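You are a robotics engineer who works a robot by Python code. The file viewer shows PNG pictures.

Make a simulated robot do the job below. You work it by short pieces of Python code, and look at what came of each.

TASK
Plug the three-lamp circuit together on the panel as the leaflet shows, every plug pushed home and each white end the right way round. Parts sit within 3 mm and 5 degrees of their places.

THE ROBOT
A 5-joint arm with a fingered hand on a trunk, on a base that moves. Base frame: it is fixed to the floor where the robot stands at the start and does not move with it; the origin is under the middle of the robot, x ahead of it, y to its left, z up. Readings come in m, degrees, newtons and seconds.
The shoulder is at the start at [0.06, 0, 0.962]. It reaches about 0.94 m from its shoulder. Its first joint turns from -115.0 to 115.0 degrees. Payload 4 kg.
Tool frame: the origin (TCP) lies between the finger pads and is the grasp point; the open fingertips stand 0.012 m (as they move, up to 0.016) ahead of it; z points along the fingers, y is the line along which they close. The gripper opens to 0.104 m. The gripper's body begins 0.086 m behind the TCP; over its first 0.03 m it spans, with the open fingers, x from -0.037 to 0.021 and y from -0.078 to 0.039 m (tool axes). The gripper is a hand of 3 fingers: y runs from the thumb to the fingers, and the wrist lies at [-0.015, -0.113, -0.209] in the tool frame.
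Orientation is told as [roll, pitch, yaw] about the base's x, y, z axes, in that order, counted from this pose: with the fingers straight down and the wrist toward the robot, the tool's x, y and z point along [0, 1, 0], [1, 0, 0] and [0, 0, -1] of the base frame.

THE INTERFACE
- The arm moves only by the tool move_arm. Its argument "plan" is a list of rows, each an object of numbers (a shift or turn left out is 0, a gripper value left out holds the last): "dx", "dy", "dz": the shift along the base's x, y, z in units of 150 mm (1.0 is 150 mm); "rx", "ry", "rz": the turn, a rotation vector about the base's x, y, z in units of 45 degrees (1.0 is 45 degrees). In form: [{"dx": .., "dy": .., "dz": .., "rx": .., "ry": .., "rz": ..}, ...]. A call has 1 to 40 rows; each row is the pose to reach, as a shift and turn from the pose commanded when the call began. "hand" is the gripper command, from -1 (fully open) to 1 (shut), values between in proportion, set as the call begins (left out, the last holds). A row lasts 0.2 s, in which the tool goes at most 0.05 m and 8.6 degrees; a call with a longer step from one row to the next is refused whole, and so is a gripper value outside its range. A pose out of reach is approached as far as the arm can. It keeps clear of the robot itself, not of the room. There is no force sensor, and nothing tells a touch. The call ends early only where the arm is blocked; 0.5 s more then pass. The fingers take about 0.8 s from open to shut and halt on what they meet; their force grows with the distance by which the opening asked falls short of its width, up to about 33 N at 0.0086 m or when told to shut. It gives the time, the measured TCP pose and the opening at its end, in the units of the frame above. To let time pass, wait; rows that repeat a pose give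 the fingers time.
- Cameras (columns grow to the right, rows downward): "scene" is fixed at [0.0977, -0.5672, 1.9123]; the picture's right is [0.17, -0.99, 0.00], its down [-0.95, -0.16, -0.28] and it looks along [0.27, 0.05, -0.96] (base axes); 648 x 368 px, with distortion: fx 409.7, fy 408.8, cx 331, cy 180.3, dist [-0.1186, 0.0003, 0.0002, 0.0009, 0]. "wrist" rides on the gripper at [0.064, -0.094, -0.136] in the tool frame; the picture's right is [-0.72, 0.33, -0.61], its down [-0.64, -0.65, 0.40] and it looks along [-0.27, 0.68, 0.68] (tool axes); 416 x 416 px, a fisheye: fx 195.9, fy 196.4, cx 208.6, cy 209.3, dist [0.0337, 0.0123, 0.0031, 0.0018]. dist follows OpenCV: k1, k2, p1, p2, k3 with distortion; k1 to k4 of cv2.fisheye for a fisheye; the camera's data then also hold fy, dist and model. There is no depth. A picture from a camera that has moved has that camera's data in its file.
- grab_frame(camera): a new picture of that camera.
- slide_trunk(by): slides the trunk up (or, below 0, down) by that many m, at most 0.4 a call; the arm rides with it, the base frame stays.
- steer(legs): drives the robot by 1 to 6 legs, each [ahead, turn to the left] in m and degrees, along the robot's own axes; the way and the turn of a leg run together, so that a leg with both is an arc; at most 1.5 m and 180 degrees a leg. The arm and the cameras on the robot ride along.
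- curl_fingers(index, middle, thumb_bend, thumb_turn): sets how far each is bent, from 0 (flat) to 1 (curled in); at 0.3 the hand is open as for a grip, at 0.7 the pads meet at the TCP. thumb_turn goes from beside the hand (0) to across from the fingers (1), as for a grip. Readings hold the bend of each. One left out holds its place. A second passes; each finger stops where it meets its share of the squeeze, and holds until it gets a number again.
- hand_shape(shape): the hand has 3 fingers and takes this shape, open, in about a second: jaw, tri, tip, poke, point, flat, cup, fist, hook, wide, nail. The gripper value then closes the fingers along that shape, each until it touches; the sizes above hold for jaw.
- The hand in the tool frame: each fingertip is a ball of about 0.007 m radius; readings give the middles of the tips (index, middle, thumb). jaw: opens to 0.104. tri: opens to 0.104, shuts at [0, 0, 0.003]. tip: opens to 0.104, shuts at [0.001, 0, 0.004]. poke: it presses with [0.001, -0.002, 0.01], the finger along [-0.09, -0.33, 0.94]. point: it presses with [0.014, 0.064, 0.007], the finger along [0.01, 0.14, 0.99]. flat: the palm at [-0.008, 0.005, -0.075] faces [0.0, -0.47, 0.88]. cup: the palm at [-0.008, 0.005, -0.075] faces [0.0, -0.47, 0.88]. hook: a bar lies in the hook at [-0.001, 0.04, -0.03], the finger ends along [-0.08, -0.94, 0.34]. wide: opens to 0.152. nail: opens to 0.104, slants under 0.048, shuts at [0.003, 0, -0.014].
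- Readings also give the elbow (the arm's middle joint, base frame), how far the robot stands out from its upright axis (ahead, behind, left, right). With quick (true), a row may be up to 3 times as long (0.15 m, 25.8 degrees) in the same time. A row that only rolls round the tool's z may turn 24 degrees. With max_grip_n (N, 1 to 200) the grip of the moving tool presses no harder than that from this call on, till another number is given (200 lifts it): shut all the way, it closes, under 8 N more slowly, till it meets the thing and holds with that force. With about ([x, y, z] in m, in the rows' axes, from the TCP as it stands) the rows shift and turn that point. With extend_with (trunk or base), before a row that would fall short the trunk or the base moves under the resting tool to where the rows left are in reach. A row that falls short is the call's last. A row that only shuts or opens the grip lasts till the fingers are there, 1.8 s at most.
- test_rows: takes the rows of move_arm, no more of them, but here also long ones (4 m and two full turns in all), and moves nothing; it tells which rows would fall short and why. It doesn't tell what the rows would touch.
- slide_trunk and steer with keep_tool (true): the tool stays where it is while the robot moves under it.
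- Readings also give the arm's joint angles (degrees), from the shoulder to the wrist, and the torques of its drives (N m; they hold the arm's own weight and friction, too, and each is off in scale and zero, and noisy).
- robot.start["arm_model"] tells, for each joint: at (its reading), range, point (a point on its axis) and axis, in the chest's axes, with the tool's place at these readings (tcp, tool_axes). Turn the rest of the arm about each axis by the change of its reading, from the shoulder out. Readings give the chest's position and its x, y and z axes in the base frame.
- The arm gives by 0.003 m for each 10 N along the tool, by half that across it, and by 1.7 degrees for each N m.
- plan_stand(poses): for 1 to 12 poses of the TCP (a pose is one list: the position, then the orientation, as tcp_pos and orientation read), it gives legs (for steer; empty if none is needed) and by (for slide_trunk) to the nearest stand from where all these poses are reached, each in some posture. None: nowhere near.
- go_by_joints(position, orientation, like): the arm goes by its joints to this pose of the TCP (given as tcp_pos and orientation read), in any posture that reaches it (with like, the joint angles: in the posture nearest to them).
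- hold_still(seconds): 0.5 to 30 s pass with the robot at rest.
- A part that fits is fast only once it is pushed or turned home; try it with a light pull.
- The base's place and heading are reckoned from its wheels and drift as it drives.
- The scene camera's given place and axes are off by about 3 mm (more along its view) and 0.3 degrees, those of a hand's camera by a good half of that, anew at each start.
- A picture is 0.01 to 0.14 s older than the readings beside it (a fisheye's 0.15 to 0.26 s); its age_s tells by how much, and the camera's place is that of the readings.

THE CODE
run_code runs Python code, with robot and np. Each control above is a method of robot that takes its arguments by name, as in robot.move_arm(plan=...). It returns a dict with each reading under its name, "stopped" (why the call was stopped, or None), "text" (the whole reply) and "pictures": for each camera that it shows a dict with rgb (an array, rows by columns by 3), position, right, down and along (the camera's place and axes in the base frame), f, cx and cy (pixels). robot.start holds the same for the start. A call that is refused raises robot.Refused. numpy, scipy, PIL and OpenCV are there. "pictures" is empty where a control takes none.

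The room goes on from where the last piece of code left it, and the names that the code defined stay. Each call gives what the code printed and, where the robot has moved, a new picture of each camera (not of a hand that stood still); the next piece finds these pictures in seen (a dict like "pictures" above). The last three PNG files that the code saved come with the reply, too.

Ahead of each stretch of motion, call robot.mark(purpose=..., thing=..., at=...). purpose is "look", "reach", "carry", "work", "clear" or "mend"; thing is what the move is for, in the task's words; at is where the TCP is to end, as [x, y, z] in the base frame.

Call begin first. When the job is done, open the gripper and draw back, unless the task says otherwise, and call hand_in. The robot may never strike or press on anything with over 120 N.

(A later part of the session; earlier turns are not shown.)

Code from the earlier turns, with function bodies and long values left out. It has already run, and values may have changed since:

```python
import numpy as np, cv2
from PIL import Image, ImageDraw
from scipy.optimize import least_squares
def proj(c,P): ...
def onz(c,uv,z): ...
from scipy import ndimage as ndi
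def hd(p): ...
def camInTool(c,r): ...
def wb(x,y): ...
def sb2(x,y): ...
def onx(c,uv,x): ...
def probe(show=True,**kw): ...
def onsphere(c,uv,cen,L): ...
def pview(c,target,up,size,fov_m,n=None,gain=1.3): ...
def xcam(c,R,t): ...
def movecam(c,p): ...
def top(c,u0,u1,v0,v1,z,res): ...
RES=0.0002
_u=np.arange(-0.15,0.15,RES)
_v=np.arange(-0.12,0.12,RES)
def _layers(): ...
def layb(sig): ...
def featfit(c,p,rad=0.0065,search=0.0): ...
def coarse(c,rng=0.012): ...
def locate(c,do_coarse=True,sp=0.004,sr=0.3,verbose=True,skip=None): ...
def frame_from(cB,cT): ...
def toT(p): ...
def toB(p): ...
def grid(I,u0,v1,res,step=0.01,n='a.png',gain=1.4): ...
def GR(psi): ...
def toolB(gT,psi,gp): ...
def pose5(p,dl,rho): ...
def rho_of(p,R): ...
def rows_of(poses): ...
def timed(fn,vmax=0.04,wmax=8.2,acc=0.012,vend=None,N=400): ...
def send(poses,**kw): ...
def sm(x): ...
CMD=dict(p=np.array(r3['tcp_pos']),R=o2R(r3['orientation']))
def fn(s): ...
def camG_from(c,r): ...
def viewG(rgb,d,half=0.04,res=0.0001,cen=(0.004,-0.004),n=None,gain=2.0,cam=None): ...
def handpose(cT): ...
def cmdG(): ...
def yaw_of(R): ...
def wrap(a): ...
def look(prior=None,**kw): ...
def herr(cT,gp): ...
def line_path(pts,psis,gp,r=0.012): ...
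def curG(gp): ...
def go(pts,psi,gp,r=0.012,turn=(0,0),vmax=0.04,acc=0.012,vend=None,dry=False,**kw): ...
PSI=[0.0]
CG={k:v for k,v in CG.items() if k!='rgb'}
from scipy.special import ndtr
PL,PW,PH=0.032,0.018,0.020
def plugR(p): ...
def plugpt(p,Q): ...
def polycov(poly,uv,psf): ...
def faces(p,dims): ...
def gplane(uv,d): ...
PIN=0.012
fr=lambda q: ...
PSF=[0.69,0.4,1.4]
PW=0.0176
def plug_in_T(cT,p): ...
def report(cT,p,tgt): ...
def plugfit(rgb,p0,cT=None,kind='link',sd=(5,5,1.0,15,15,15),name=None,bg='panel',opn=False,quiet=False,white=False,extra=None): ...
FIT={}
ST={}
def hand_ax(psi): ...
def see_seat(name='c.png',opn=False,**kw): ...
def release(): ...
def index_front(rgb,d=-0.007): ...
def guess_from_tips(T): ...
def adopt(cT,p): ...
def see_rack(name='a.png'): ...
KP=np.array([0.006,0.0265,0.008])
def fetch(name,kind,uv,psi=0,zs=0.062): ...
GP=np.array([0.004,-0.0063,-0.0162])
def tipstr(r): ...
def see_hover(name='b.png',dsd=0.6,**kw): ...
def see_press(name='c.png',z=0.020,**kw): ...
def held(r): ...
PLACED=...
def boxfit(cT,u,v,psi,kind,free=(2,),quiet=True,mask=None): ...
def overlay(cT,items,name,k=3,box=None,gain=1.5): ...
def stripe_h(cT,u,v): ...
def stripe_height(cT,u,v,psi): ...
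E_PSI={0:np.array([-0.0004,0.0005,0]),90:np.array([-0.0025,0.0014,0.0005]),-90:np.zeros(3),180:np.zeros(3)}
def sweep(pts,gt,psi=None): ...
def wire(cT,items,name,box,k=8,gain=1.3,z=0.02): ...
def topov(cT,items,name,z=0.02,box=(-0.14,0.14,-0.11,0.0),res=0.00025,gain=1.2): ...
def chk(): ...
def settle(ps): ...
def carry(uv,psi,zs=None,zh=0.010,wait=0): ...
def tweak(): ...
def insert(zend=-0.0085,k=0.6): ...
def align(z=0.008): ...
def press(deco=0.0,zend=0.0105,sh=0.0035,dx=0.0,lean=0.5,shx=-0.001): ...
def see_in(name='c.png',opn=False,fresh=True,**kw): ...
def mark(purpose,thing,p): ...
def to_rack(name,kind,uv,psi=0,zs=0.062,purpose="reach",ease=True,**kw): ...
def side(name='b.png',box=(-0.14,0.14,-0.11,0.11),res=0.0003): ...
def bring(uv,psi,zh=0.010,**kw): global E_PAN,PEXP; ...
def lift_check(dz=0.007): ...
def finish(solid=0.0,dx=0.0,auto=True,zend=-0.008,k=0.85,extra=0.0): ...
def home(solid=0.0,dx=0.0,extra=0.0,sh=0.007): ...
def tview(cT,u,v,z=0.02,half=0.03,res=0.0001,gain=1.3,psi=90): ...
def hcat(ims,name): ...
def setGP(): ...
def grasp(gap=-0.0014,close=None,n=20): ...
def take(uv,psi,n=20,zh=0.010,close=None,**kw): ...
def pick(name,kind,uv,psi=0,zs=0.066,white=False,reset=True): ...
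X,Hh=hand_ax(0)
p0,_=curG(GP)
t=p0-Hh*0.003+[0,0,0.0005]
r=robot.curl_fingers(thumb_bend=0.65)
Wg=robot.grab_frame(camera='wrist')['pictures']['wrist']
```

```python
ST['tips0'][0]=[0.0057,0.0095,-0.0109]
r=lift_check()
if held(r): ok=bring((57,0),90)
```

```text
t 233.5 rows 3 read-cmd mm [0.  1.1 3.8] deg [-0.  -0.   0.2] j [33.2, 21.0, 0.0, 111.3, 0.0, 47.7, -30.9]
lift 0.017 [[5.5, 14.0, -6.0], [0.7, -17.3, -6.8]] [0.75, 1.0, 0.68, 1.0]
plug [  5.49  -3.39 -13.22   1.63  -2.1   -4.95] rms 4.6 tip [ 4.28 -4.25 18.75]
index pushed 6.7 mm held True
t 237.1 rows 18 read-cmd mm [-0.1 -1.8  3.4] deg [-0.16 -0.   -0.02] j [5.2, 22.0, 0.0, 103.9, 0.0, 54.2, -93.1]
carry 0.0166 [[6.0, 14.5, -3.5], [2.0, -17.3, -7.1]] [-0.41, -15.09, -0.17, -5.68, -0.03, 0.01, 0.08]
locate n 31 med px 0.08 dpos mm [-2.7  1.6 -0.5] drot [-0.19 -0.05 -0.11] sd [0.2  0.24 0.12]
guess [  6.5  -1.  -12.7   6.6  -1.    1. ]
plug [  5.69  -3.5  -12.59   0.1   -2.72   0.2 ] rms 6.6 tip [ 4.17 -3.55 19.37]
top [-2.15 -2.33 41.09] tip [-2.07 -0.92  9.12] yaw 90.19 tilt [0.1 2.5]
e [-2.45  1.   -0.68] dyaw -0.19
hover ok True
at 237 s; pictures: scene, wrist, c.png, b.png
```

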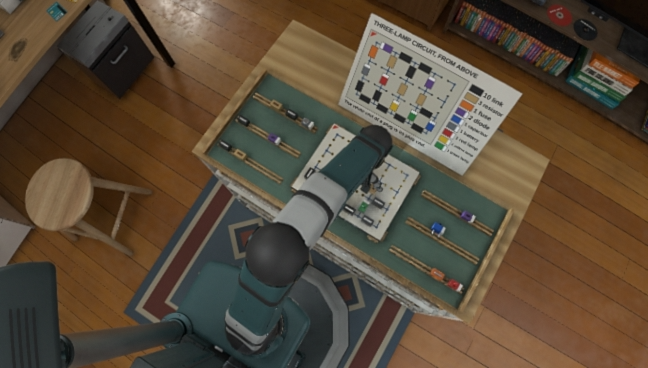

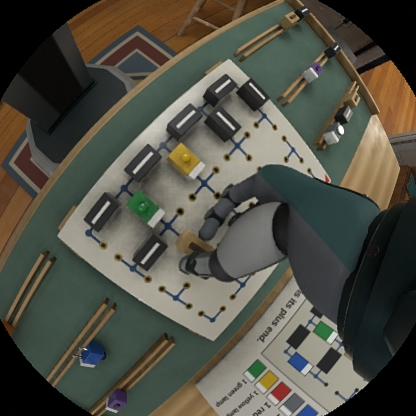

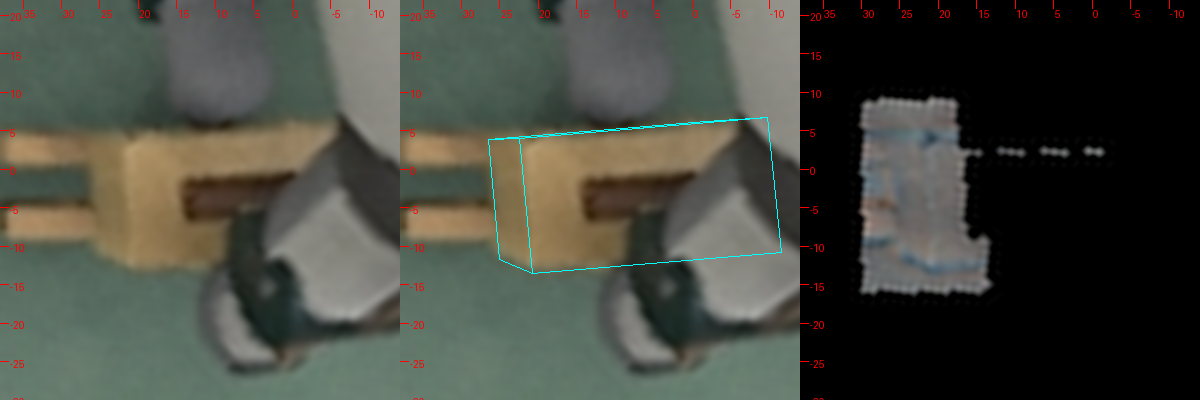

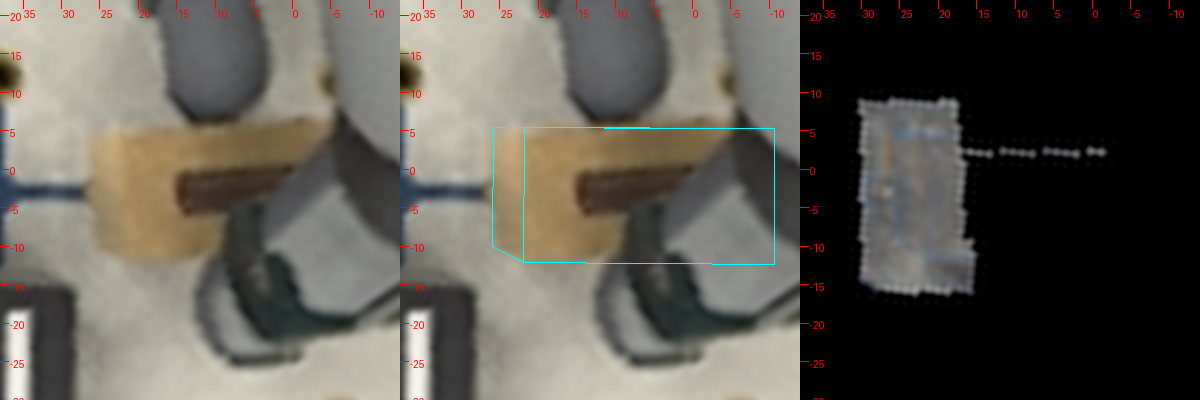

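```python
src='''
DECO={'link':(.0125,.0016,.0003),'res':(.0089,.0028,.0012)}
_yy,_xx=np.mgrid[200:290,160:240]; PUV=np.stack([_xx.ravel(),_yy.ravel()],-1).astype(float)
def segd(P,a,b):
    e=b-a; t=np.clip(((P-a)@e)/(e@e),0,1); return np.linalg.norm(P-a-t[:,None]*e,axis=1)
def handmask(opn,tips):
    QF=gplane(PUV,-0.013)*1e3; x,h=QF[:,0],QF[:,1]; T=np.asarray(tips)*1e3
    if opn: hm=(x>-3)&~((x<20)&(h<T[2][1]+10.5))&~((x<6)&(h<-9))
    else:
        dx_=max(T[2][0],0.5)-4; dh_=max(0,T[2][1]+18)
        hm=(x>-3)&~((x<17.5+dx_)&(h<-8.5+dh_))&~((x<13+dx_)&(h<-5.0+dh_))&~((x<7.5+dx_)&(h<0.5+dh_))&~((x<0.5)&(h<4+dh_))
    a=gplane(proj(CG,T[0]*1e-3),-0.013)[:2]*1e3; b=gplane(proj(CG,(T[0]+[1.5,14,8])*1e-3),-0.013)[:2]*1e3
    hm&=segd(QF[:,:2],a,b)>8.8
    return hm
def plugfit(rgb,p0,cT=None,kind='link',sd=(5,5,1.0,15,15,15),name=None,bg='panel',opn=False,quiet=False,white=False,extra=None,wide=1.5,tips=None,deco=None):
    p0=np.array(p0,float); p=p0.copy(); dims=(PL,PW,PH); psf=PSF
    if tips is None: tips=LASTTIPS[0]
    hm=handmask(opn,tips); deco=deco or DECO.get(kind); hasw=kind in('lamp','cap','battery','diode'); ws=1 if white else -1
    for it in range(4):
        Q=gplane(PUV,p[2]*1e-3)*1e3; xr=Q[:,0]-p[0]; hr=Q[:,1]-p[1]
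        m=hm&(xr<24.5+(wide if it==0 else 0))&(np.abs(hr)<12.5+(wide if it==0 else 0))&(xr>-13)
        if kind in('res','diode','fuse') and deco is None: m&=~((xr<(14 if kind=='fuse' else 11))&(np.abs(hr)<5.5))
        if kind=='lamp': m&=~((xr<7)&(np.abs(hr-np.radians(p[3])*5)<6.3))
        if kind=='cap': m&=~((xr<10)&(np.abs(hr)<9))
        if kind=='battery': m&=~((xr<11)&(np.abs(hr)<11))
        if hasw: m&=(xr>-7.5)
        if extra is not None: m&=~extra(xr,hr)
        uv=PUV[m]; I=rgb[uv[:,1].astype(int),uv[:,0].astype(int)].astype(float)
        gx,gh=(xr[m]-12)/12,hr[m]/12; B=[np.ones(len(uv)),gx,gh,gh*gx]
        if bg=='panel':
            P=onz(cT,uv,0.); co=[(P[:,1]-_v[0])/RES,(P[:,0]-_u[0])/RES]
            B+=[ndi.map_coordinates(l,co,order=1) for l in layb(0.00055)]
        elif bg=='rail':
            if ST.get('srcC') is not None and not opn:
                Rc,tc=cmdG(); g=Rc.T@(ST['srcC']-[0,0,0.02]-tc)
            else: g=p[:3]*1e-3+[0,0,0.02]
            dv=np.abs(gplane(uv,g[2])[:,1]-g[1])
            B+=[ndtr((0.0080-dv)/0.0006)*ndtr((dv-0.003)/0.0006),ndtr((0.003-dv)/0.0006)]
        B=np.array(B).T
        def rectc(p,x0,x1,w,z): return polycov(proj(CG,plugpt(p,[(x1,w,-z),(x1,-w,-z),(x0,-w,-z),(x0,w,-z)])),uv,psf)
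        def model(p):
            F=faces(p,dims); C={k:polycov(v[0],uv,psf)*v[1] for k,v in F.items()}
            tot=np.clip(sum(C.values()),-0.2,1.2); cols=[C['top'],C['top']*gx,C['top']*gh,C['top']*gx*gx,C['end']+C['near']+C['far'],C['end']*gh,C['near']*0.05,C['far']*0.05]
            if deco is not None:
                st=rectc(p,-deco[0],deco[0],deco[1],deco[2]); cols+=[st,st*gx]
            if hasw and white: cols+=[rectc(p,0.0092,0.016,0.009,0)]
            A=np.c_[np.array(cols).T,B*(1-tot)[:,None]]
            k=np.linalg.solve(A.T@A+1e-3*np.eye(A.shape[1]),A.T@I); return A@k
        def resf(q): return np.r_[(model(q)-I).ravel()/5.0,3*(q-p0)/np.array(sd)]
        def rho(z):
            o=np.empty((3,len(z))); t=1+z; o[0]=2*(t**.5-1); o[1]=t**-.5; o[2]=-.5*t**-1.5
            o[0,-6:]=z[-6:]; o[1,-6:]=1; o[2,-6:]=0; return o
        starts=[p] if it else [p+[a,b,0,0,0,0] for a in np.arange(-min(wide,3),min(wide,3)+.1,1.5) for b in np.arange(-wide,wide+.1,0.75)]
        st0=min(starts,key=lambda q:np.sum(np.sqrt(1+resf(q)[:-6]**2)))
        f=least_squares(resf,st0,loss=rho,jac=lambda q:np.stack([(resf(q+e)-resf(q-e))/0.06 for e in np.eye(6)*0.03],-1),max_nfev=25)
        p=f.x
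    M=model(p); tip=plugpt(p,[0,0,PH+PIN])*1e3; FIT['rms']=np.std(M-I)
    if not quiet: print('plug',np.round(p,2),'rms %.1f'%FIT['rms'],'tip',np.round(tip,2))
    if name:
        df=np.zeros(rgb.shape); df[uv[:,1].astype(int),uv[:,0].astype(int)]=70+1.5*(I-M)
        ims=[viewG(a,p[2]*1e-3,half=0.026,res=0.00013,cen=(0.012,-0.004),gain=1.4) for a in(rgb,rgb,df)]
        D=ImageDraw.Draw(ims[1])
        for k,(poly,vis) in faces(p,dims).items():
            if vis:
                q=gplane(poly,p[2]*1e-3); xy=[((0.038-a[0])/0.00013,(0.022-a[1])/0.00013) for a in q]; D.line(xy+xy[:1],fill='cyan')
        hcat(ims,name)
    return p
'''
open('lib10.py','w').write(src); exec(src)
LASTTIPS=[ST['tips'].copy()]
_send=send
def send(poses,**kw):
    r=_send(poses,**kw); LASTTIPS[0]=hd(r['fingertips']); return r
def curl(**kw):
    r=robot.curl_fingers(**kw); LASTTIPS[0]=hd(r['fingertips']); return r
p=see_hover()
```

```text
locate n 31 med px 0.08 dpos mm [-2.7  1.6 -0.5] drot [-0.19 -0.05 -0.12] sd [0.2  0.24 0.12]
guess [  6.5  -1.  -12.7   6.6  -1.    1. ]
plug [  6.36  -2.33 -12.76  -9.68  -3.36  -4.33] rms 6.1 tip [ 4.69  3.11 18.73]
top [-3.3  -3.   41.26] tip [-8.73 -1.48  9.76] yaw 94.71 tilt [-9.8  2.7]
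e [-2.44  1.02 -0.68] dyaw -4.71
at 237 s; pictures: b.png
```

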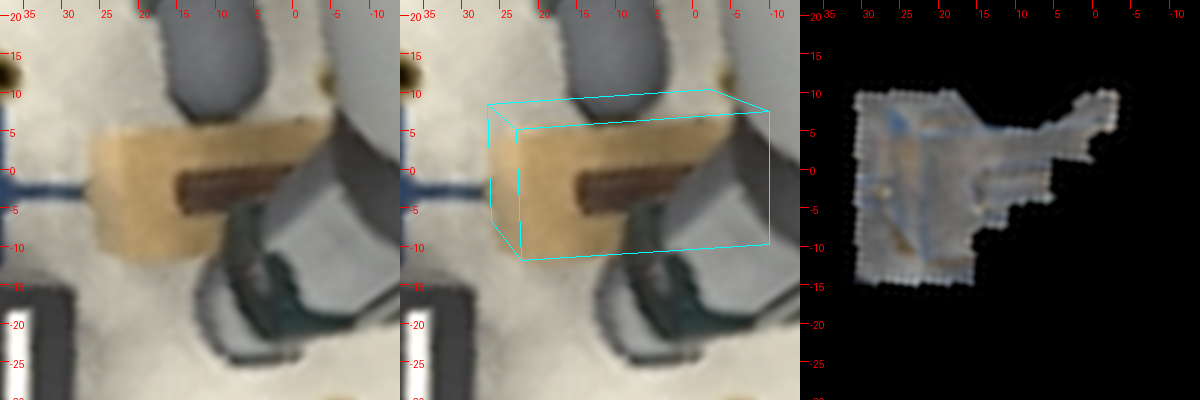

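```python
src=src.replace(",C['near']*0.05,C['far']*0.05]",",C['near']*0.004,C['end']*gx*0.02]")
src=src.replace("def resf(q): return np.r_[(model(q)-I).ravel()/5.0,","def resf(q): return np.r_[((model(q)-I)@CW).ravel()/5.0,")
src+="\n_l=np.ones((3,3))/3; CW=_l*0.85+(np.eye(3)-_l)*1.8\n"
open('lib10.py','w').write(src); exec(src)
def see_hover(name='b.png',dsd=0.6,**kw):
    W,c,cT=look(do_coarse=True); ST['Wh']=W; ST['ch']=cT
    g0=guess_from_tips(ST['tips']); g0[2]=ST.get('dexp',g0[2]); g0[5]=0.5*ST['pl'][5]; g0[0]=ST['pl'][0]+0.3; g0[3]=0.5*(g0[3]+ST['pl'][3]+1); print('guess',np.round(g0,1))
    p=plugfit(W['rgb'],g0,cT,kind=ST['kind'],sd=(8,8,dsd,5,2,10),name=name,white=ST.get('white',False),wide=2.25,**kw)
    adopt(cT,p); print('e',np.round(ST['e']*1e3,2),'dyaw %.2f'%ST['dyaw'])
    return p
p=see_hover()
```

```text
locate n 31 med px 0.08 dpos mm [-2.7  1.6 -0.5] drot [-0.18 -0.05 -0.12] sd [0.2  0.24 0.12]
guess [  5.8  -1.  -12.7   4.6  -1.   -2.5]
plug [  6.12  -2.64 -12.36   1.11  -3.36  -3.07] rms 6.5 tip [ 4.23 -3.21 19.58]
top [-2.99 -2.77 40.85] tip [-2.41 -0.98  8.91] yaw 93.46 tilt [1.  3.2]
e [-2.44  1.   -0.68] dyaw -3.46
at 237 s; pictures: b.png
```

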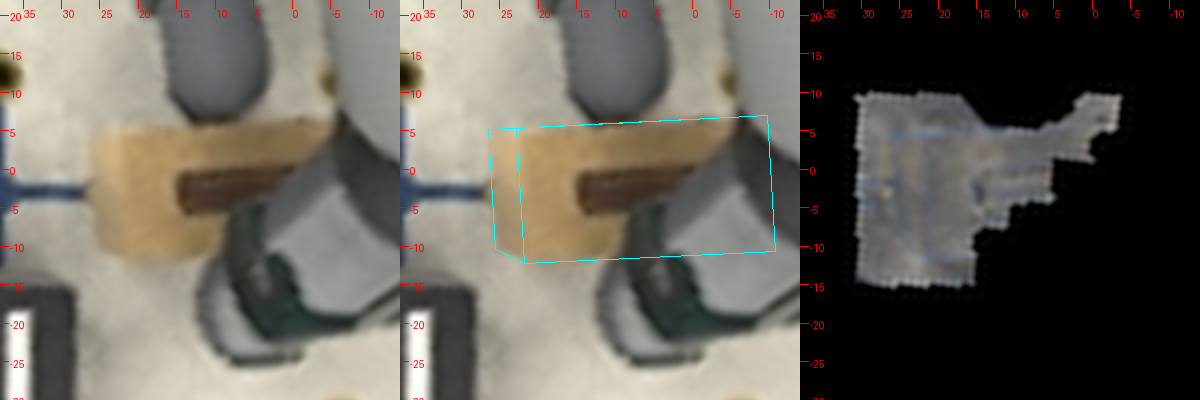

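```python
def press(solid=0.0,dx=0.0,stroke=0.0125,sh=None,dh=0.0,clear=None):
    X,Hh=hand_ax(ST['psi1']); p,_=curG(KP); e=ST['e'].copy(); e[2]=0
    o=ST['top'].copy(); zt=float(np.clip(o[2],0.022,0.028)); o[2]=0; o=X*(o@X)*0.5
    t=ST['tgt']-e+X*dx+Hh*dh; zend=0.020+solid-stroke; sh=0.5*stroke if sh is None else sh
    mark("work",ST['name']+" (press home)",toolB(t+Hh*sh+[0,0,zend],ST['psi1'],KP)[0])
    a=p+Hh*0.0025+[0,0,0.005]; zc=0.036+(solid if clear is None else clear)
    pts=[a,[a[0],a[1],max(zc,a[2]+0.001)],t+o+[0,0,zc],t+o+[0,0,zt+solid],t+o*0.5+Hh*sh*0.3+[0,0,0.019+solid-0.002],t+Hh*sh-X*0.001+[0,0,zend]]
    Lp=np.linalg.norm(np.diff(np.array(pts[3:]),axis=0),axis=1).sum()+0.002
    ps=go(pts,ST['psi1'],KP,r=[0.002,0.008,0.007,0.002,0.002],turn=(0.02,0.025),acc=0.008,vend=lambda rem,m:0.005+0.9*np.maximum(rem-Lp,0),dry=True)
    r=send(settle(ps),max_grip_n=200); PSI[0]=ST['psi1']
    print('press',tipstr(r),'dtq',np.round(np.array(r['joint torques'])-ST['tq'],1))
    return r
def setKP(i):
    KP[0]=i[0]+0.0018; KP[1]=0.0257+0.65*(i[1]-0.0135); KP[2]=0.008+0.6*(i[2]+0.007)
def home(solid=0.0,dx=0.0,**kw):
    r=curl(thumb_bend=0.48); print('open',r['grip_width'],tipstr(r)); setKP(hd(r['fingertips'])[0])
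    e=herr(ST['cs'],ST['gt'])[0]; X,Hh=hand_ax(ST['psi1']); ST['e']=ST['e']+X*(0.5*(e-ST['e'])@X); ST['e'][2]=0
    r=press(solid=solid,dx=dx,**kw)
    a=see_press(name=None); hcat([tview(ST['cp'],ST['tgt'][0]*1e3,ST['tgt'][1]*1e3,half=0.026,psi=ST['psi1'])],'c.png')
    return True
def finish(solid=0.0,dx=0.0,auto=True,zend=-0.008,k=0.85,**kw):
    tweak(); r=insert(zend=zend,k=k); a,b=see_in('a.png')
    X,Hh=hand_ax(ST['psi1'])
    ok=abs(b@X)<0.0024 and abs(b@Hh)<0.0018 and a[2]<0.0288 and FIT['rms']<10 and abs(a@Hh)<0.0045
    print('pins in',ok)
    if ok and auto: return home(solid,dx,**kw)
    return False
finish(solid=0.002)
```

```text
t 238.8 rows 8 read-cmd mm [ 0.6 -0.9  6.7] deg [-0.07  0.1   0.  ] j [5.7, 24.1, 0.0, 103.6, 0.0, 52.5, -90.2]
insert 0.0171 [[5.3, 13.2, -6.6], [1.7, -18.5, -8.0]] dtq [ 1.1  3.4 -0.   1.4 -0.  -0.4 -0.1]
locate n 32 med px 0.08 dpos mm [-2.6  1.6  2. ] drot [-0.08 -0.07 -0.09] sd [0.17 0.21 0.12]
plug [  4.87  -3.45 -10.22   0.82  -0.84  -1.85] rms 7.0 tip [ 4.39 -3.9  21.77]
top [ 0.89  0.76 24.45] tip [ 1.41  1.16 -7.55] yaw 88.81 tilt [0.9 0.7]
hand e [-2.3   1.27  1.96] [-0.08 -0.07 -0.09]
pins in True
open 0.0404 [[6.3, 13.1, -7.2], [2.1, -38.7, -25.3]]
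t 242.2 rows 12 read-cmd mm [-2.1 -0.4  8.9] deg [-0.08 -0.    0.24] j [8.0, 23.9, 0.0, 102.4, 0.0, 53.8, -95.7]
press [[6.1, 10.6, -14.3], [0.6, -31.6, -19.1]] dtq [ 0.6  6.2 -0.2  3.2  0.  -0.8 -0.1]
locate n 30 med px 0.07 dpos mm [-2.9  0.6  1. ] drot [ 0.02 -0.06  0.18] sd [0.2  0.29 0.13]
plug [ 8.11 18.81  6.58  1.67 -0.25  1.24] rms 6.3 tip [ 7.98 17.88 38.57]
top [-0.14  1.27 15.82] tip [  0.83   1.42 -16.17] yaw 88.94 tilt [1.7 0.3]
hand e [-2.9  1.6  5. ] [ 0.02 -0.06  0.18] KP [-6.7  1.3 14.5] top z by parallax 21.9
at 242 s; pictures: scene, wrist, a.png, c.png
```

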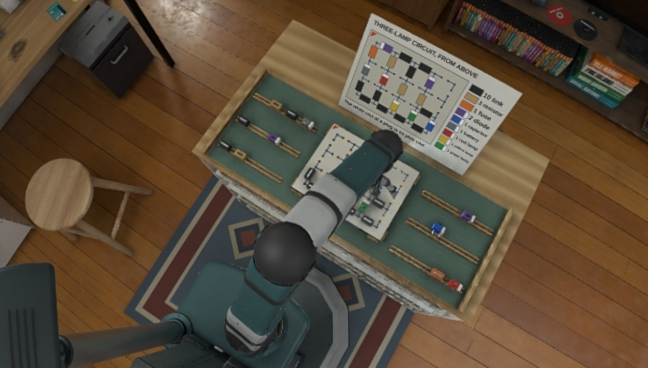

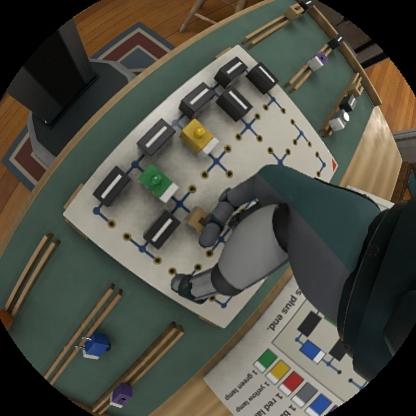

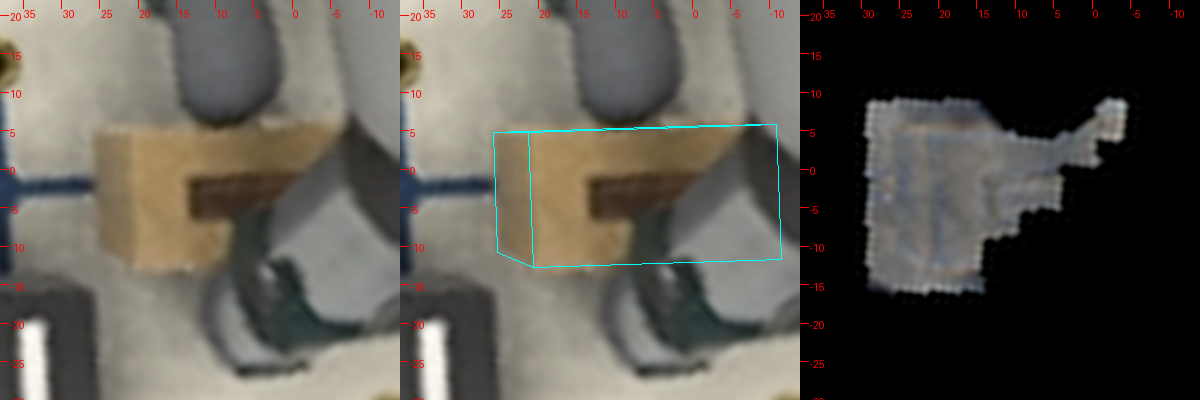

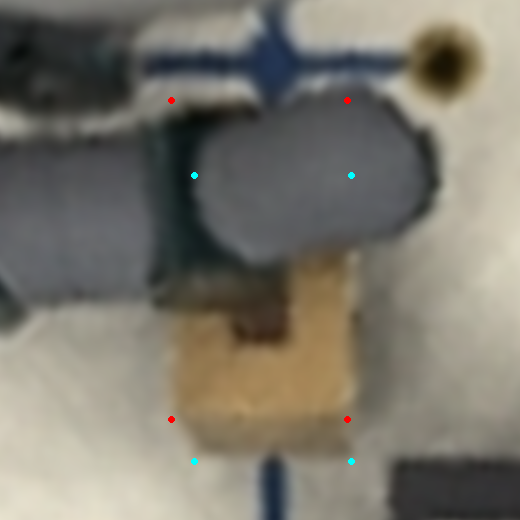

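```python
PLACED.append(('res',57,0,90))
def grasp(close=None,n=25):
    setGP(); i=ST['tips0'][0]; t=ST['srcC']-[0,0,0.0001]; X,Hh=hand_ax(ST['psi0'])
    gap=GP[1]-max(i[1]-0.0168,-0.0042)
    if close is None: close=float(np.clip(0.648+(i[1]-0.011)*4,0.648,0.662))
    s=np.clip((i[1]-ST['tips0'][2][1]-0.0345)/0.005,0.1,1)
    ps=go([t+Hh*0.0015*s+[0,0,0.014],t+Hh*0.001*s+[0,0,0.0012],t+Hh*gap],PSI[0],GP,r=[0.008,0.002],vend=lambda rem,m:0.003+0.7*rem,dry=True)
    if ST['tips0'][2][1]>-0.027:
        a=(CMD['p'],CMD['R']); ps=[(a[0]+(ps[0][0]-a[0])*0.3,a[1])]+ps
    r=send(ps,max_grip_n=n); print('down',r['grip_width'],tipstr(r),r['bend'])
    r=curl(thumb_bend=close); print('grip %.3f'%close,r['grip_width'],tipstr(r),r['bend'],r['joint torques'])
    if r['grip_width']>0.020:
        r=robot.hold_still(seconds=0.5); print('grip+',r['grip_width'],tipstr(r),r['bend'])
    return r
def held(r):
    d=np.linalg.norm(hd(r['fingertips'])[0]-ST['tips0'][0])
    ok=0.0145<r['grip_width']<0.0186 and d>0.0018 and ST['pl'][2]<-10.5 and FIT['rms']<10 and r['bend'][2]>0.58
    print('index pushed %.1f mm'%(d*1e3),'held',ok); return ok
def take(uv,psi,n=25,zh=0.010,close=None,**kw):
    r=grasp(n=n,close=close)
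    if r['bend'][2]<0.58 and hd(r['fingertips'])[2][1]<-0.0228: print('thumb stalled'); return False
    r=lift_check()
    if not held(r): return False
    return bring(uv,psi,zh=zh,**kw)
def pick(name,kind,uv,psi=0,zs=0.066,white=False,reset=False):
    if reset:
        r=to_rack(name,kind,uv,psi,zs=zs,ease=False,hand=0.97,max_grip_n=8); print(r['bend'])
        r=curl(thumb_bend=0.46,thumb_turn=0.99); ST['tips0']=hd(r['fingertips']); print('open',r['grip_width'],tipstr(r))
    else: r=to_rack(name,kind,uv,psi,zs=zs)
    ST['white']=white
    p=see_rack()
    ok=FIT['rms']<9.5 and np.linalg.norm((ST['src']-ST['srcC'])[:2])<0.005
    i=ST['tips0'][0]*1e3; okf=8.5<i[1]<14.5 and -15.5<i[2]<-6.0 and r['grip_width']>0.0215
    print('rack ok',ok,'fingers ok',okf)
    return ok and okf
E_PSI[90]=np.array([-0.0018,0.002,0.0])
if pick('resistor','res',(-313,-110)): ok=take((0,0),90)
```

```text
t 245.9 rows 18 read-cmd mm [0.7 1.5 3.7] deg [-0.1 -0.   0.1] j [-34.0, 25.0, 0.0, 100.8, 0.0, 54.1, 36.5]
tips 0.032 [[6.0, 13.4, -5.9], [0.6, -31.6, -19.1]]
plug [  3.54 -13.05  12.92  -0.04  -0.08  -0.47] rms 6.2 tip [  3.49 -13.03  44.92]
plug minus expected [-0.46 -2.31 -0.08 -0.04 -0.08 -0.47]
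e by plug [-0.46  2.31 -0.08]
rack ok True fingers ok False
at 246 s; pictures: scene, wrist, a.png
```

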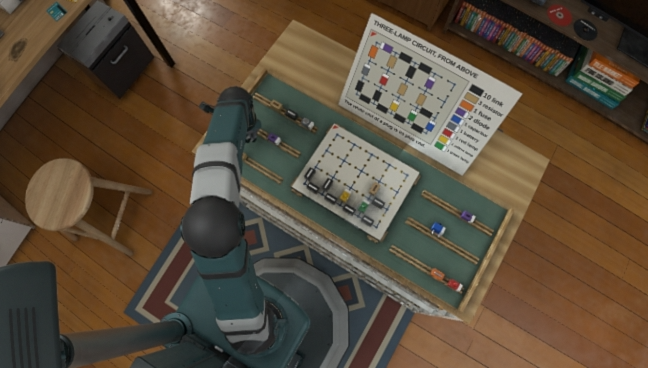

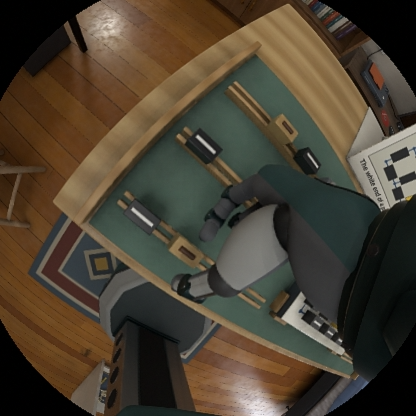

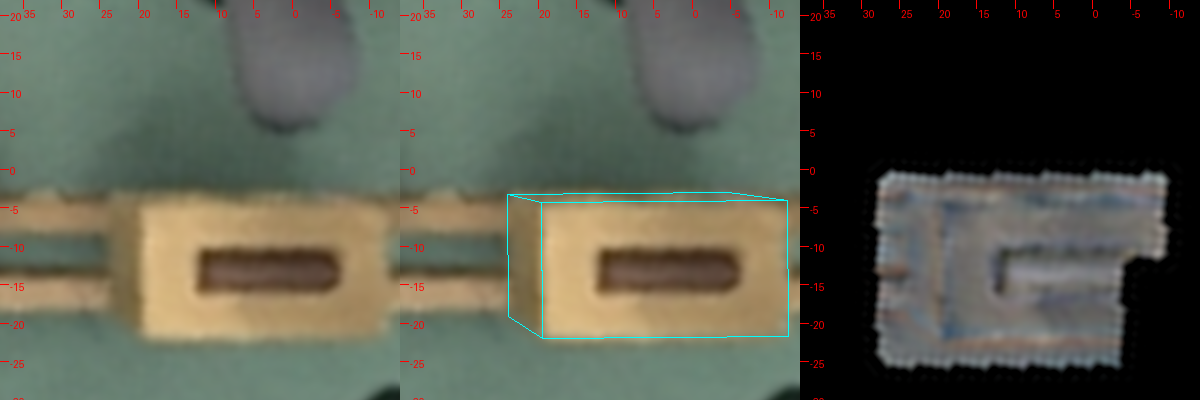

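```python
ok=take((0,0),90,close=0.645)
```

```text
t 247.2 rows 4 read-cmd mm [0.2 0.4 4.4] deg [-0.1 -0.   0.2] j [-34.7, 26.2, 0.0, 104.2, 0.0, 49.6, 37.1]
down 0.0321 [[6.0, 13.4, -5.9], [0.6, -31.6, -19.1]] [0.75, 1.0, 0.41, 1.0]
grip 0.645 0.0172 [[5.5, 15.3, -4.9], [0.7, -16.4, -8.3]] [0.75, 1.0, 0.63, 1.0] [0.72, -14.01, -0.16, -4.7, -0.03, -0.67, 0.07]
t 249.3 rows 3 read-cmd mm [0.6 2.  3.2] deg [0.1  0.08 0.14] j [-34.8, 25.5, 0.0, 104.1, 0.0, 50.2, 37.2]
lift 0.0156 [[6.3, 17.1, -1.4], [3.9, -14.2, -7.1]] [0.73, 1.0, 0.64, 1.0]
plug [  5.9    1.01 -12.32   7.23  -3.08  -3.5 ] rms 6.5 tip [ 4.06 -2.96 19.38]
index pushed 5.9 mm held True
t 253.1 rows 18 read-cmd mm [0.5 0.5 3.3] deg [-0.   0.1 -0.1] j [-1.4, 22.3, 0.0, 103.4, 0.0, 54.3, -86.5]
carry 0.0153 [[6.2, 16.4, -1.5], [6.6, -13.4, -7.1]] [-0.32, -15.47, -0.1, -6.12, -0.04, 0.13, 0.05]
locate n 29 med px 0.07 dpos mm [-0.8  1.7 -1.1] drot [-0.06 -0.08 -0.03] sd [0.27 0.25 0.13]
guess [  6.2   2.3 -11.8   9.4  -1.   -1.7]
plug [  8.84   1.57 -11.71  13.08  -4.32  -0.77] rms 5.4 tip [ 6.41 -5.65 19.37]
top [-3.98 -3.92 40.17] tip [ 3.26 -1.46  9.1 ] yaw 91.25 tilt [13.1  4.4]
e [-0.52  1.54 -1.19] dyaw -1.25
hover ok True
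at 253 s; pictures: scene, wrist, c.png, b.png
```

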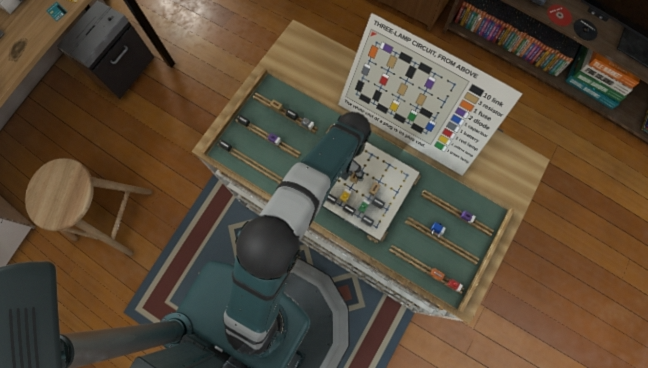

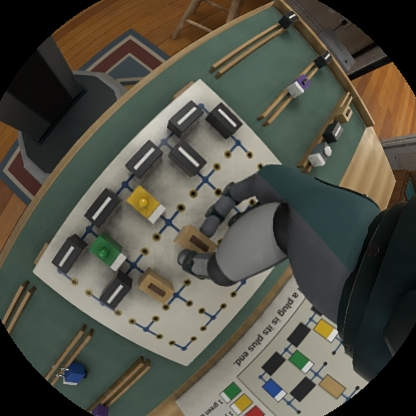

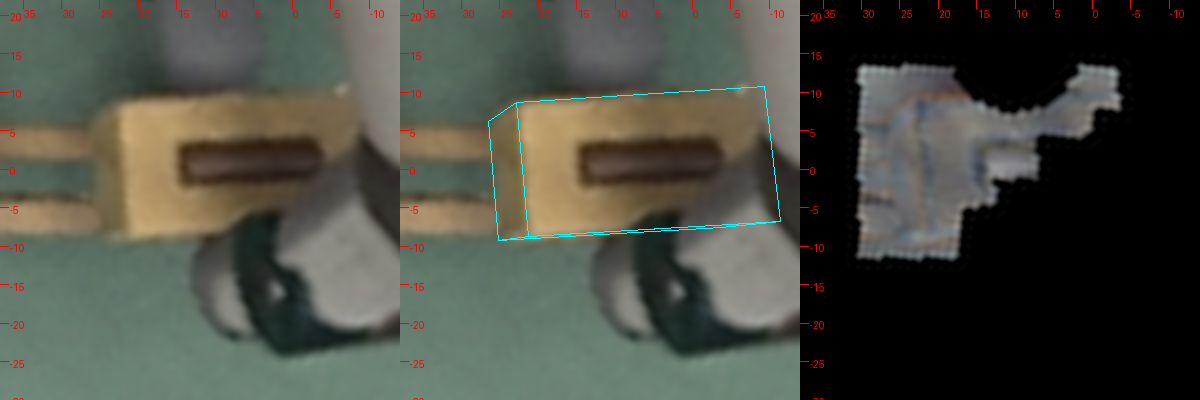

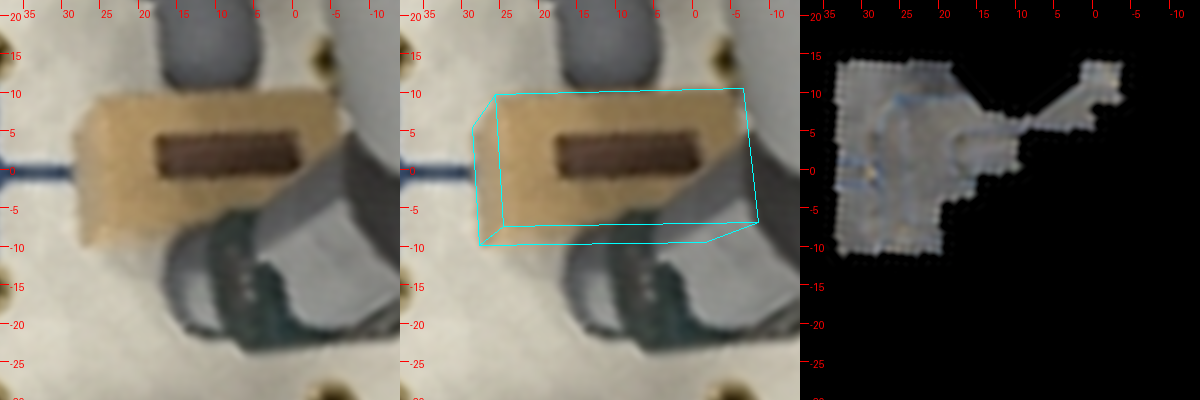

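```python
hcat([tview(ST['ch'],57,0,half=0.025),tview(ST['ch'],-114,-57,half=0.025),tview(ST['ch'],-57,-57,half=0.025)],'b.png')
finish(solid=0.002,k=1.0,stroke=0.014)
```

```text
t 255.4 rows 9 read-cmd mm [-1.4 -0.8  4.9] deg [-0.   -0.1   0.35] j [-1.1, 24.3, 0.0, 103.3, 0.0, 52.5, -85.8]
insert 0.0172 [[5.5, 17.6, -4.9], [6.7, -15.5, -7.4]] dtq [ 3.1  0.6  0.   0.5  0.  -0.5 -0.2]
locate n 31 med px 0.07 dpos mm [-3.8  2.1  0.9] drot [-0.03 -0.06  0.12] sd [0.2  0.2  0.11]
plug [  7.8   -1.04 -11.6    2.    -0.78  -0.15] rms 9.8 tip [ 7.37 -2.16 20.38]
top [-0.54  1.1  25.06] tip [ 0.62  1.51 -6.92] yaw 89.53 tilt [2.1 0.7]
hand e [-3.7   2.07  0.9 ] [-0.03 -0.06  0.12]
pins in True
open 0.0337 [[6.2, 13.5, -6.2], [0.5, -32.7, -20.4]]
t 258.8 rows 12 read-cmd mm [-3.2  0.1  8.7] deg [0.08 0.1  0.06] j [0.9, 23.5, 0.0, 103.1, 0.0, 53.3, -88.4]
press [[7.2, 10.2, -13.0], [0.6, -29.8, -19.9]] dtq [ 0.7  6.  -0.3  3.7 -0.  -0.5 -0.1]
locate n 27 med px 0.08 dpos mm [-3.9  1.1  0.9] drot [ 0.1  -0.08 -0.02] sd [0.23 0.26 0.11]
plug [ 9.09 15.9   1.75  0.2  -0.62 -0.95] rms 6.7 tip [ 8.74 15.79 33.75]
top [-0.3   0.28 19.73] tip [ -0.15   0.68 -12.26] yaw 90.93 tilt [0.3 0.7]
hand e [-3.6  2.4  5. ] [ 0.1  -0.08 -0.02] KP [-10.1   1.4  13. ] top z by parallax 21.9
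at 259 s; pictures: scene, wrist, b.png, a.png, c.png
```

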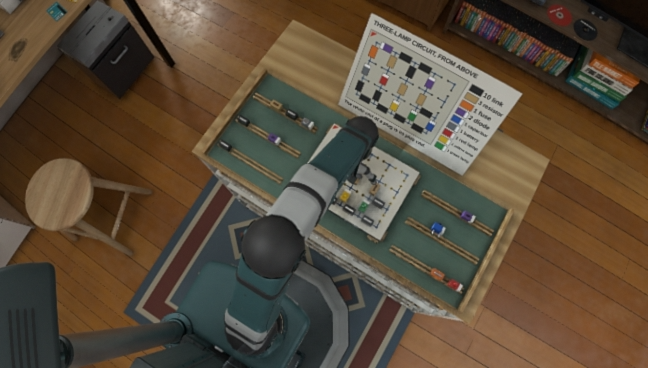

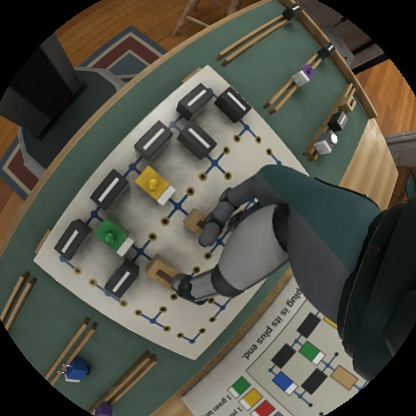

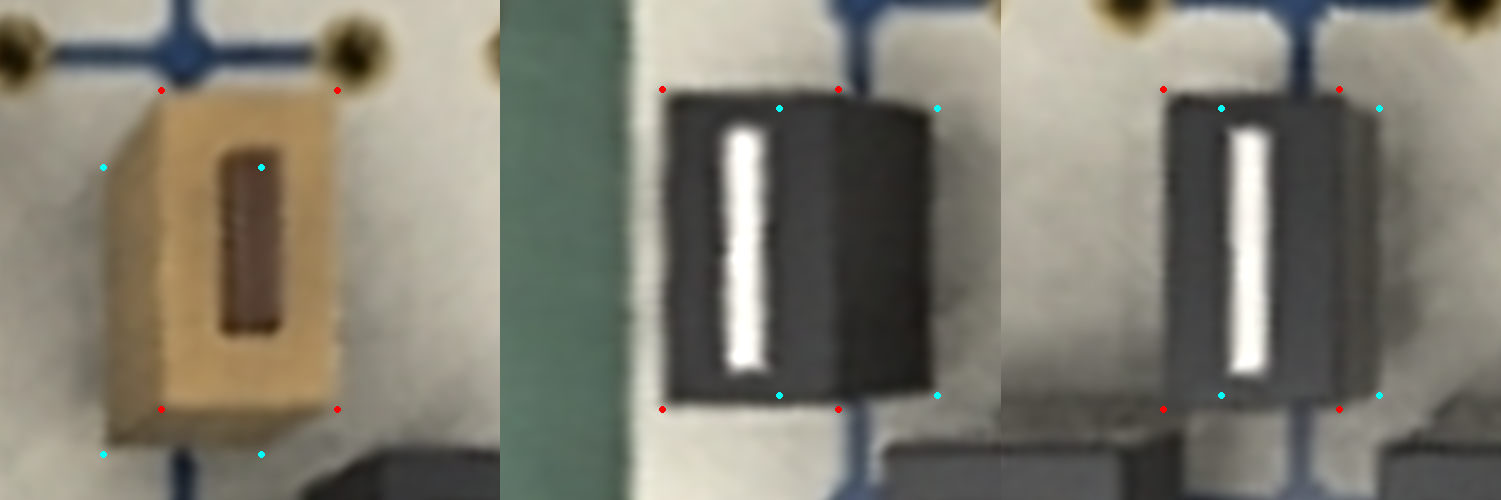

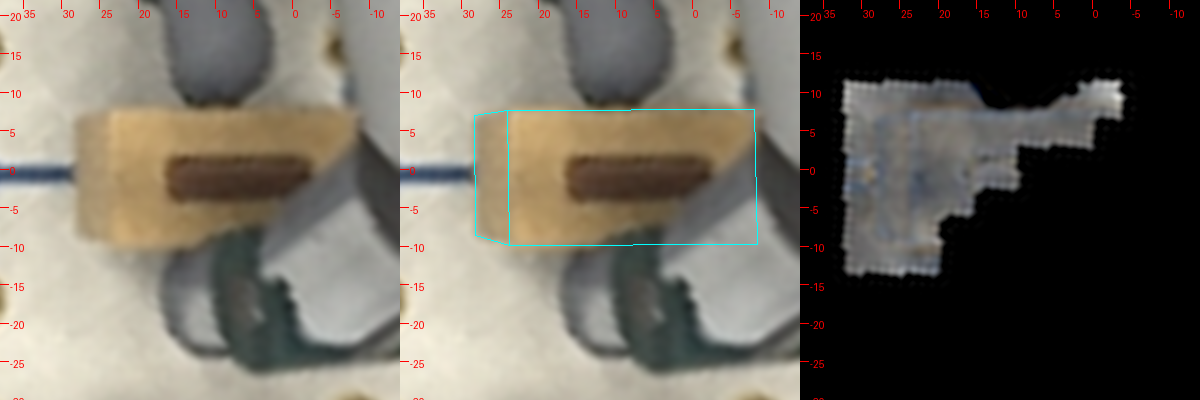

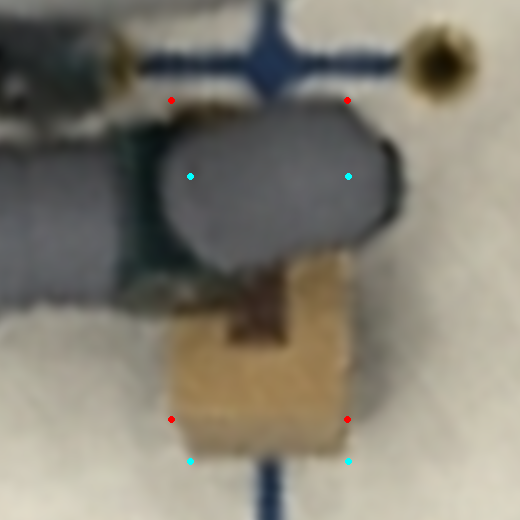

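```python
PLACED.append(('res',0,0,90)); PL=0.0313
ok=pick('red lamp','lamp',(367,-110),reset=True)
cs=side(box=(-0.14,0.14,-0.11,0.03),res=0.00025)
```

```text
t 262.5 rows 16 read-cmd mm [0.7 1.5 4.1] deg [ 0.2  -0.08  0.06] j [47.9, 34.3, 0.0, 85.2, 0.0, 60.3, -45.4]
tips 0.0 [[4.2, 11.2, -9.2], [2.2, 3.1, -16.2]]
[0.77, 1.0, 0.5, 1.0]
open 0.012 [[5.6, 8.5, -14.4], [6.4, -17.9, -17.5]]
locate n 7 med px 0.09 dpos mm [ 0.8  0.8 -1.1] drot [ 0.1  -0.03  0.06] sd [0.64 0.76 0.65]
plug [ 5.43 -8.02 14.96 -0.14  0.06 -0.13] rms 6.0 tip [ 5.46 -7.94 46.96]
plug minus expected [ 1.43 -1.19 -0.04 -0.14  0.06 -0.13]
e by plug [ 1.43  1.19 -0.04]
rack ok True fingers ok False
locate n 7 med px 0.09 dpos mm [ 0.7  0.7 -1. ] drot [ 0.13 -0.05  0.06] sd [0.78 0.91 0.8 ]
at 264 s; pictures: scene, wrist, a.png, b.png
```

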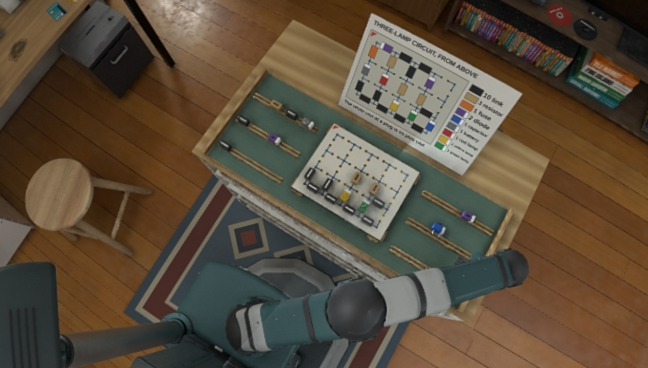

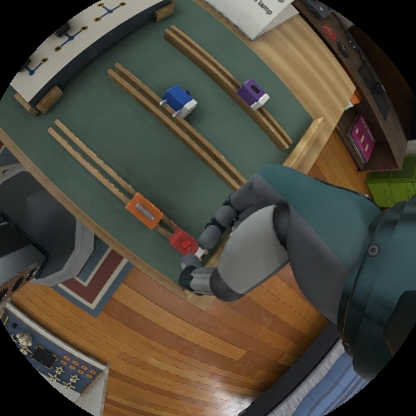

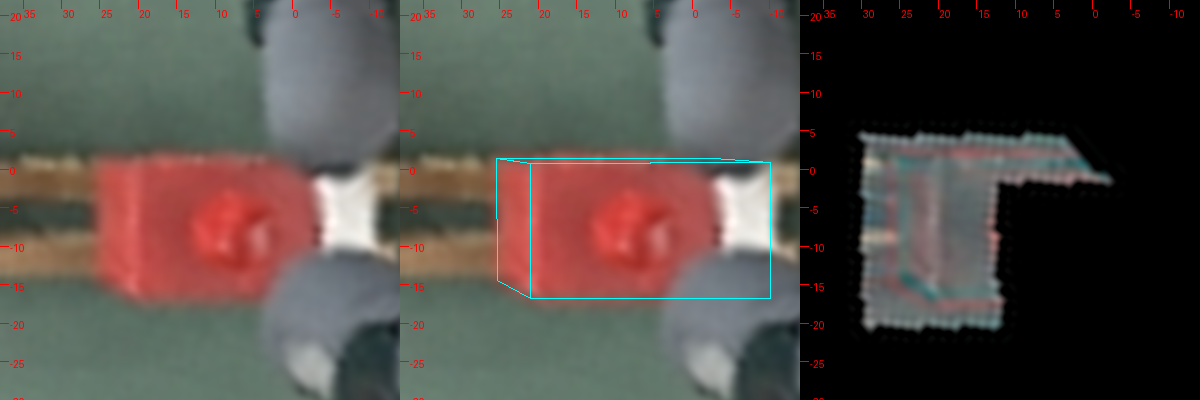

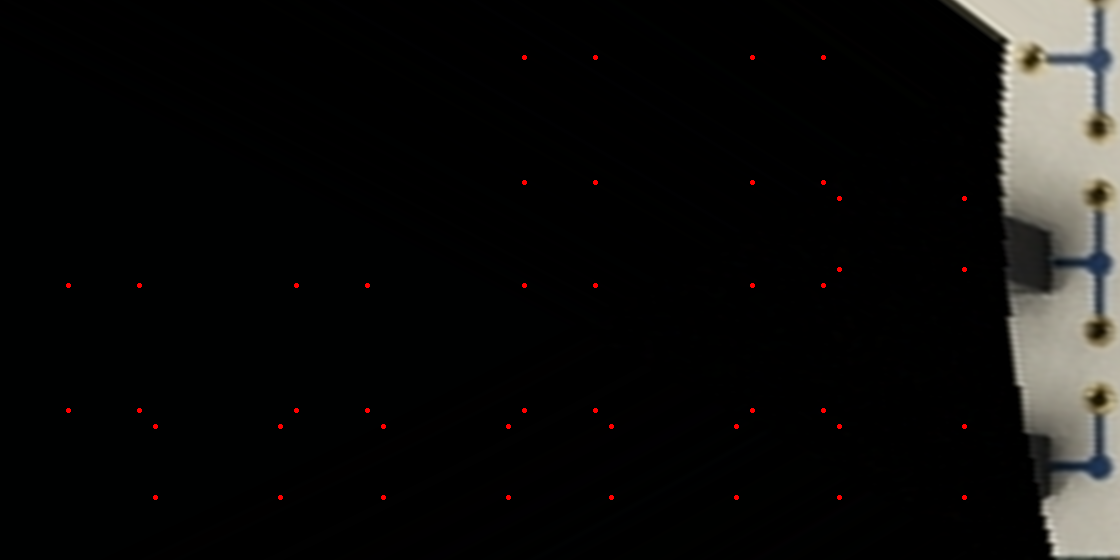

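```python
ST['srcC'][0]+=0.0005
def grasp(close=None,n=28):
    setGP(); i=ST['tips0'][0]; t=ST['srcC']-[0,0,0.0001]; X,Hh=hand_ax(ST['psi0'])
    gap=GP[1]-min(max(i[1]-0.0168,-0.0042),i[1]-0.0137)
    if close is None: close=float(np.clip(0.65-(i[1]-0.011)*2,0.644,0.65))
    if ST['tips0'][2][1]>-0.027:
        p0,_=curG(GP); q=t+Hh*0.001+[0,0,0.017]
        r=send([toolB(p0+(q-p0)*s,PSI[0],GP) for s in(0.2,0.55,0.85,1)],max_grip_n=n); print('part',r['grip_width'],tipstr(r),r['bend'])
        ST['tips0']=hd(r['fingertips'])
        if ST['tips0'][2][1]>-0.027: print('thumb not open'); return None
        setGP(); i=ST['tips0'][0]; gap=GP[1]-min(max(i[1]-0.0168,-0.0042),i[1]-0.0137)
    s=np.clip((i[1]-ST['tips0'][2][1]-0.0345)/0.005,0.1,1)
    ps=go([t+Hh*0.0015*s+[0,0,0.014],t+Hh*0.001*s+[0,0,0.0012],t+Hh*gap],PSI[0],GP,r=[0.008,0.002],vend=lambda rem,m:0.003+0.7*rem,dry=True)
    r=send(ps,max_grip_n=n); print('down',r['grip_width'],tipstr(r),r['bend'])
    r=curl(thumb_bend=close); print('grip %.3f'%close,r['grip_width'],tipstr(r),r['bend'],r['joint torques'])
    if r['grip_width']>0.020:
        r=robot.hold_still(seconds=0.5); print('grip+',r['grip_width'],tipstr(r),r['bend'])
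    return r
def take(uv,psi,n=28,zh=0.010,close=None,**kw):
    r=grasp(n=n,close=close)
    if r is None: return False
    if r['bend'][2]<0.58 and hd(r['fingertips'])[2][1]<-0.0228: print('thumb stalled'); return False
    r=lift_check()
    if not held(r): return False
    return bring(uv,psi,zh=zh,**kw)
ok=take((-57,0),90)
```

```text
t 264.9 rows 4 read-cmd mm [ 0.3 -0.5  2.6] deg [ 0.2  -0.08  0.06] j [47.7, 35.3, 0.0, 86.2, 0.0, 58.3, -45.2]
part 0.0277 [[5.6, 8.5, -14.4], [2.5, -32.4, -22.3]] [0.79, 1.0, 0.37, 1.0]
t 266.0 rows 4 read-cmd mm [-0.8  1.9  4.1] deg [ 0.2  -0.16  0.12] j [47.9, 36.2, 0.0, 87.8, 0.0, 55.8, -45.5]
down 0.0284 [[5.6, 8.5, -14.4], [1.3, -33.5, -21.9]] [0.79, 1.0, 0.35, 1.0]
grip 0.650 0.0181 [[5.4, 10.1, -12.6], [2.4, -22.8, -11.2]] [0.78, 1.0, 0.38, 1.0] [-0.47, -16.98, -0.16, -5.02, -0.04, 0.09, 0.1]
t 268.2 rows 3 read-cmd mm [0.3 1.5 4.5] deg [ 0.2  -0.16  0.22] j [48.1, 35.4, 0.0, 87.7, 0.0, 56.6, -45.6]
lift 0.0176 [[5.4, 10.1, -12.6], [3.5, -23.3, -11.3]] [0.78, 1.0, 0.4, 1.0]
plug [  4.2   -7.18 -16.89   0.07   0.83   2.95] rms 8.0 tip [ 4.66 -7.2  15.11]
index pushed 2.4 mm held False
at 268 s; pictures: scene, wrist, c.png
```

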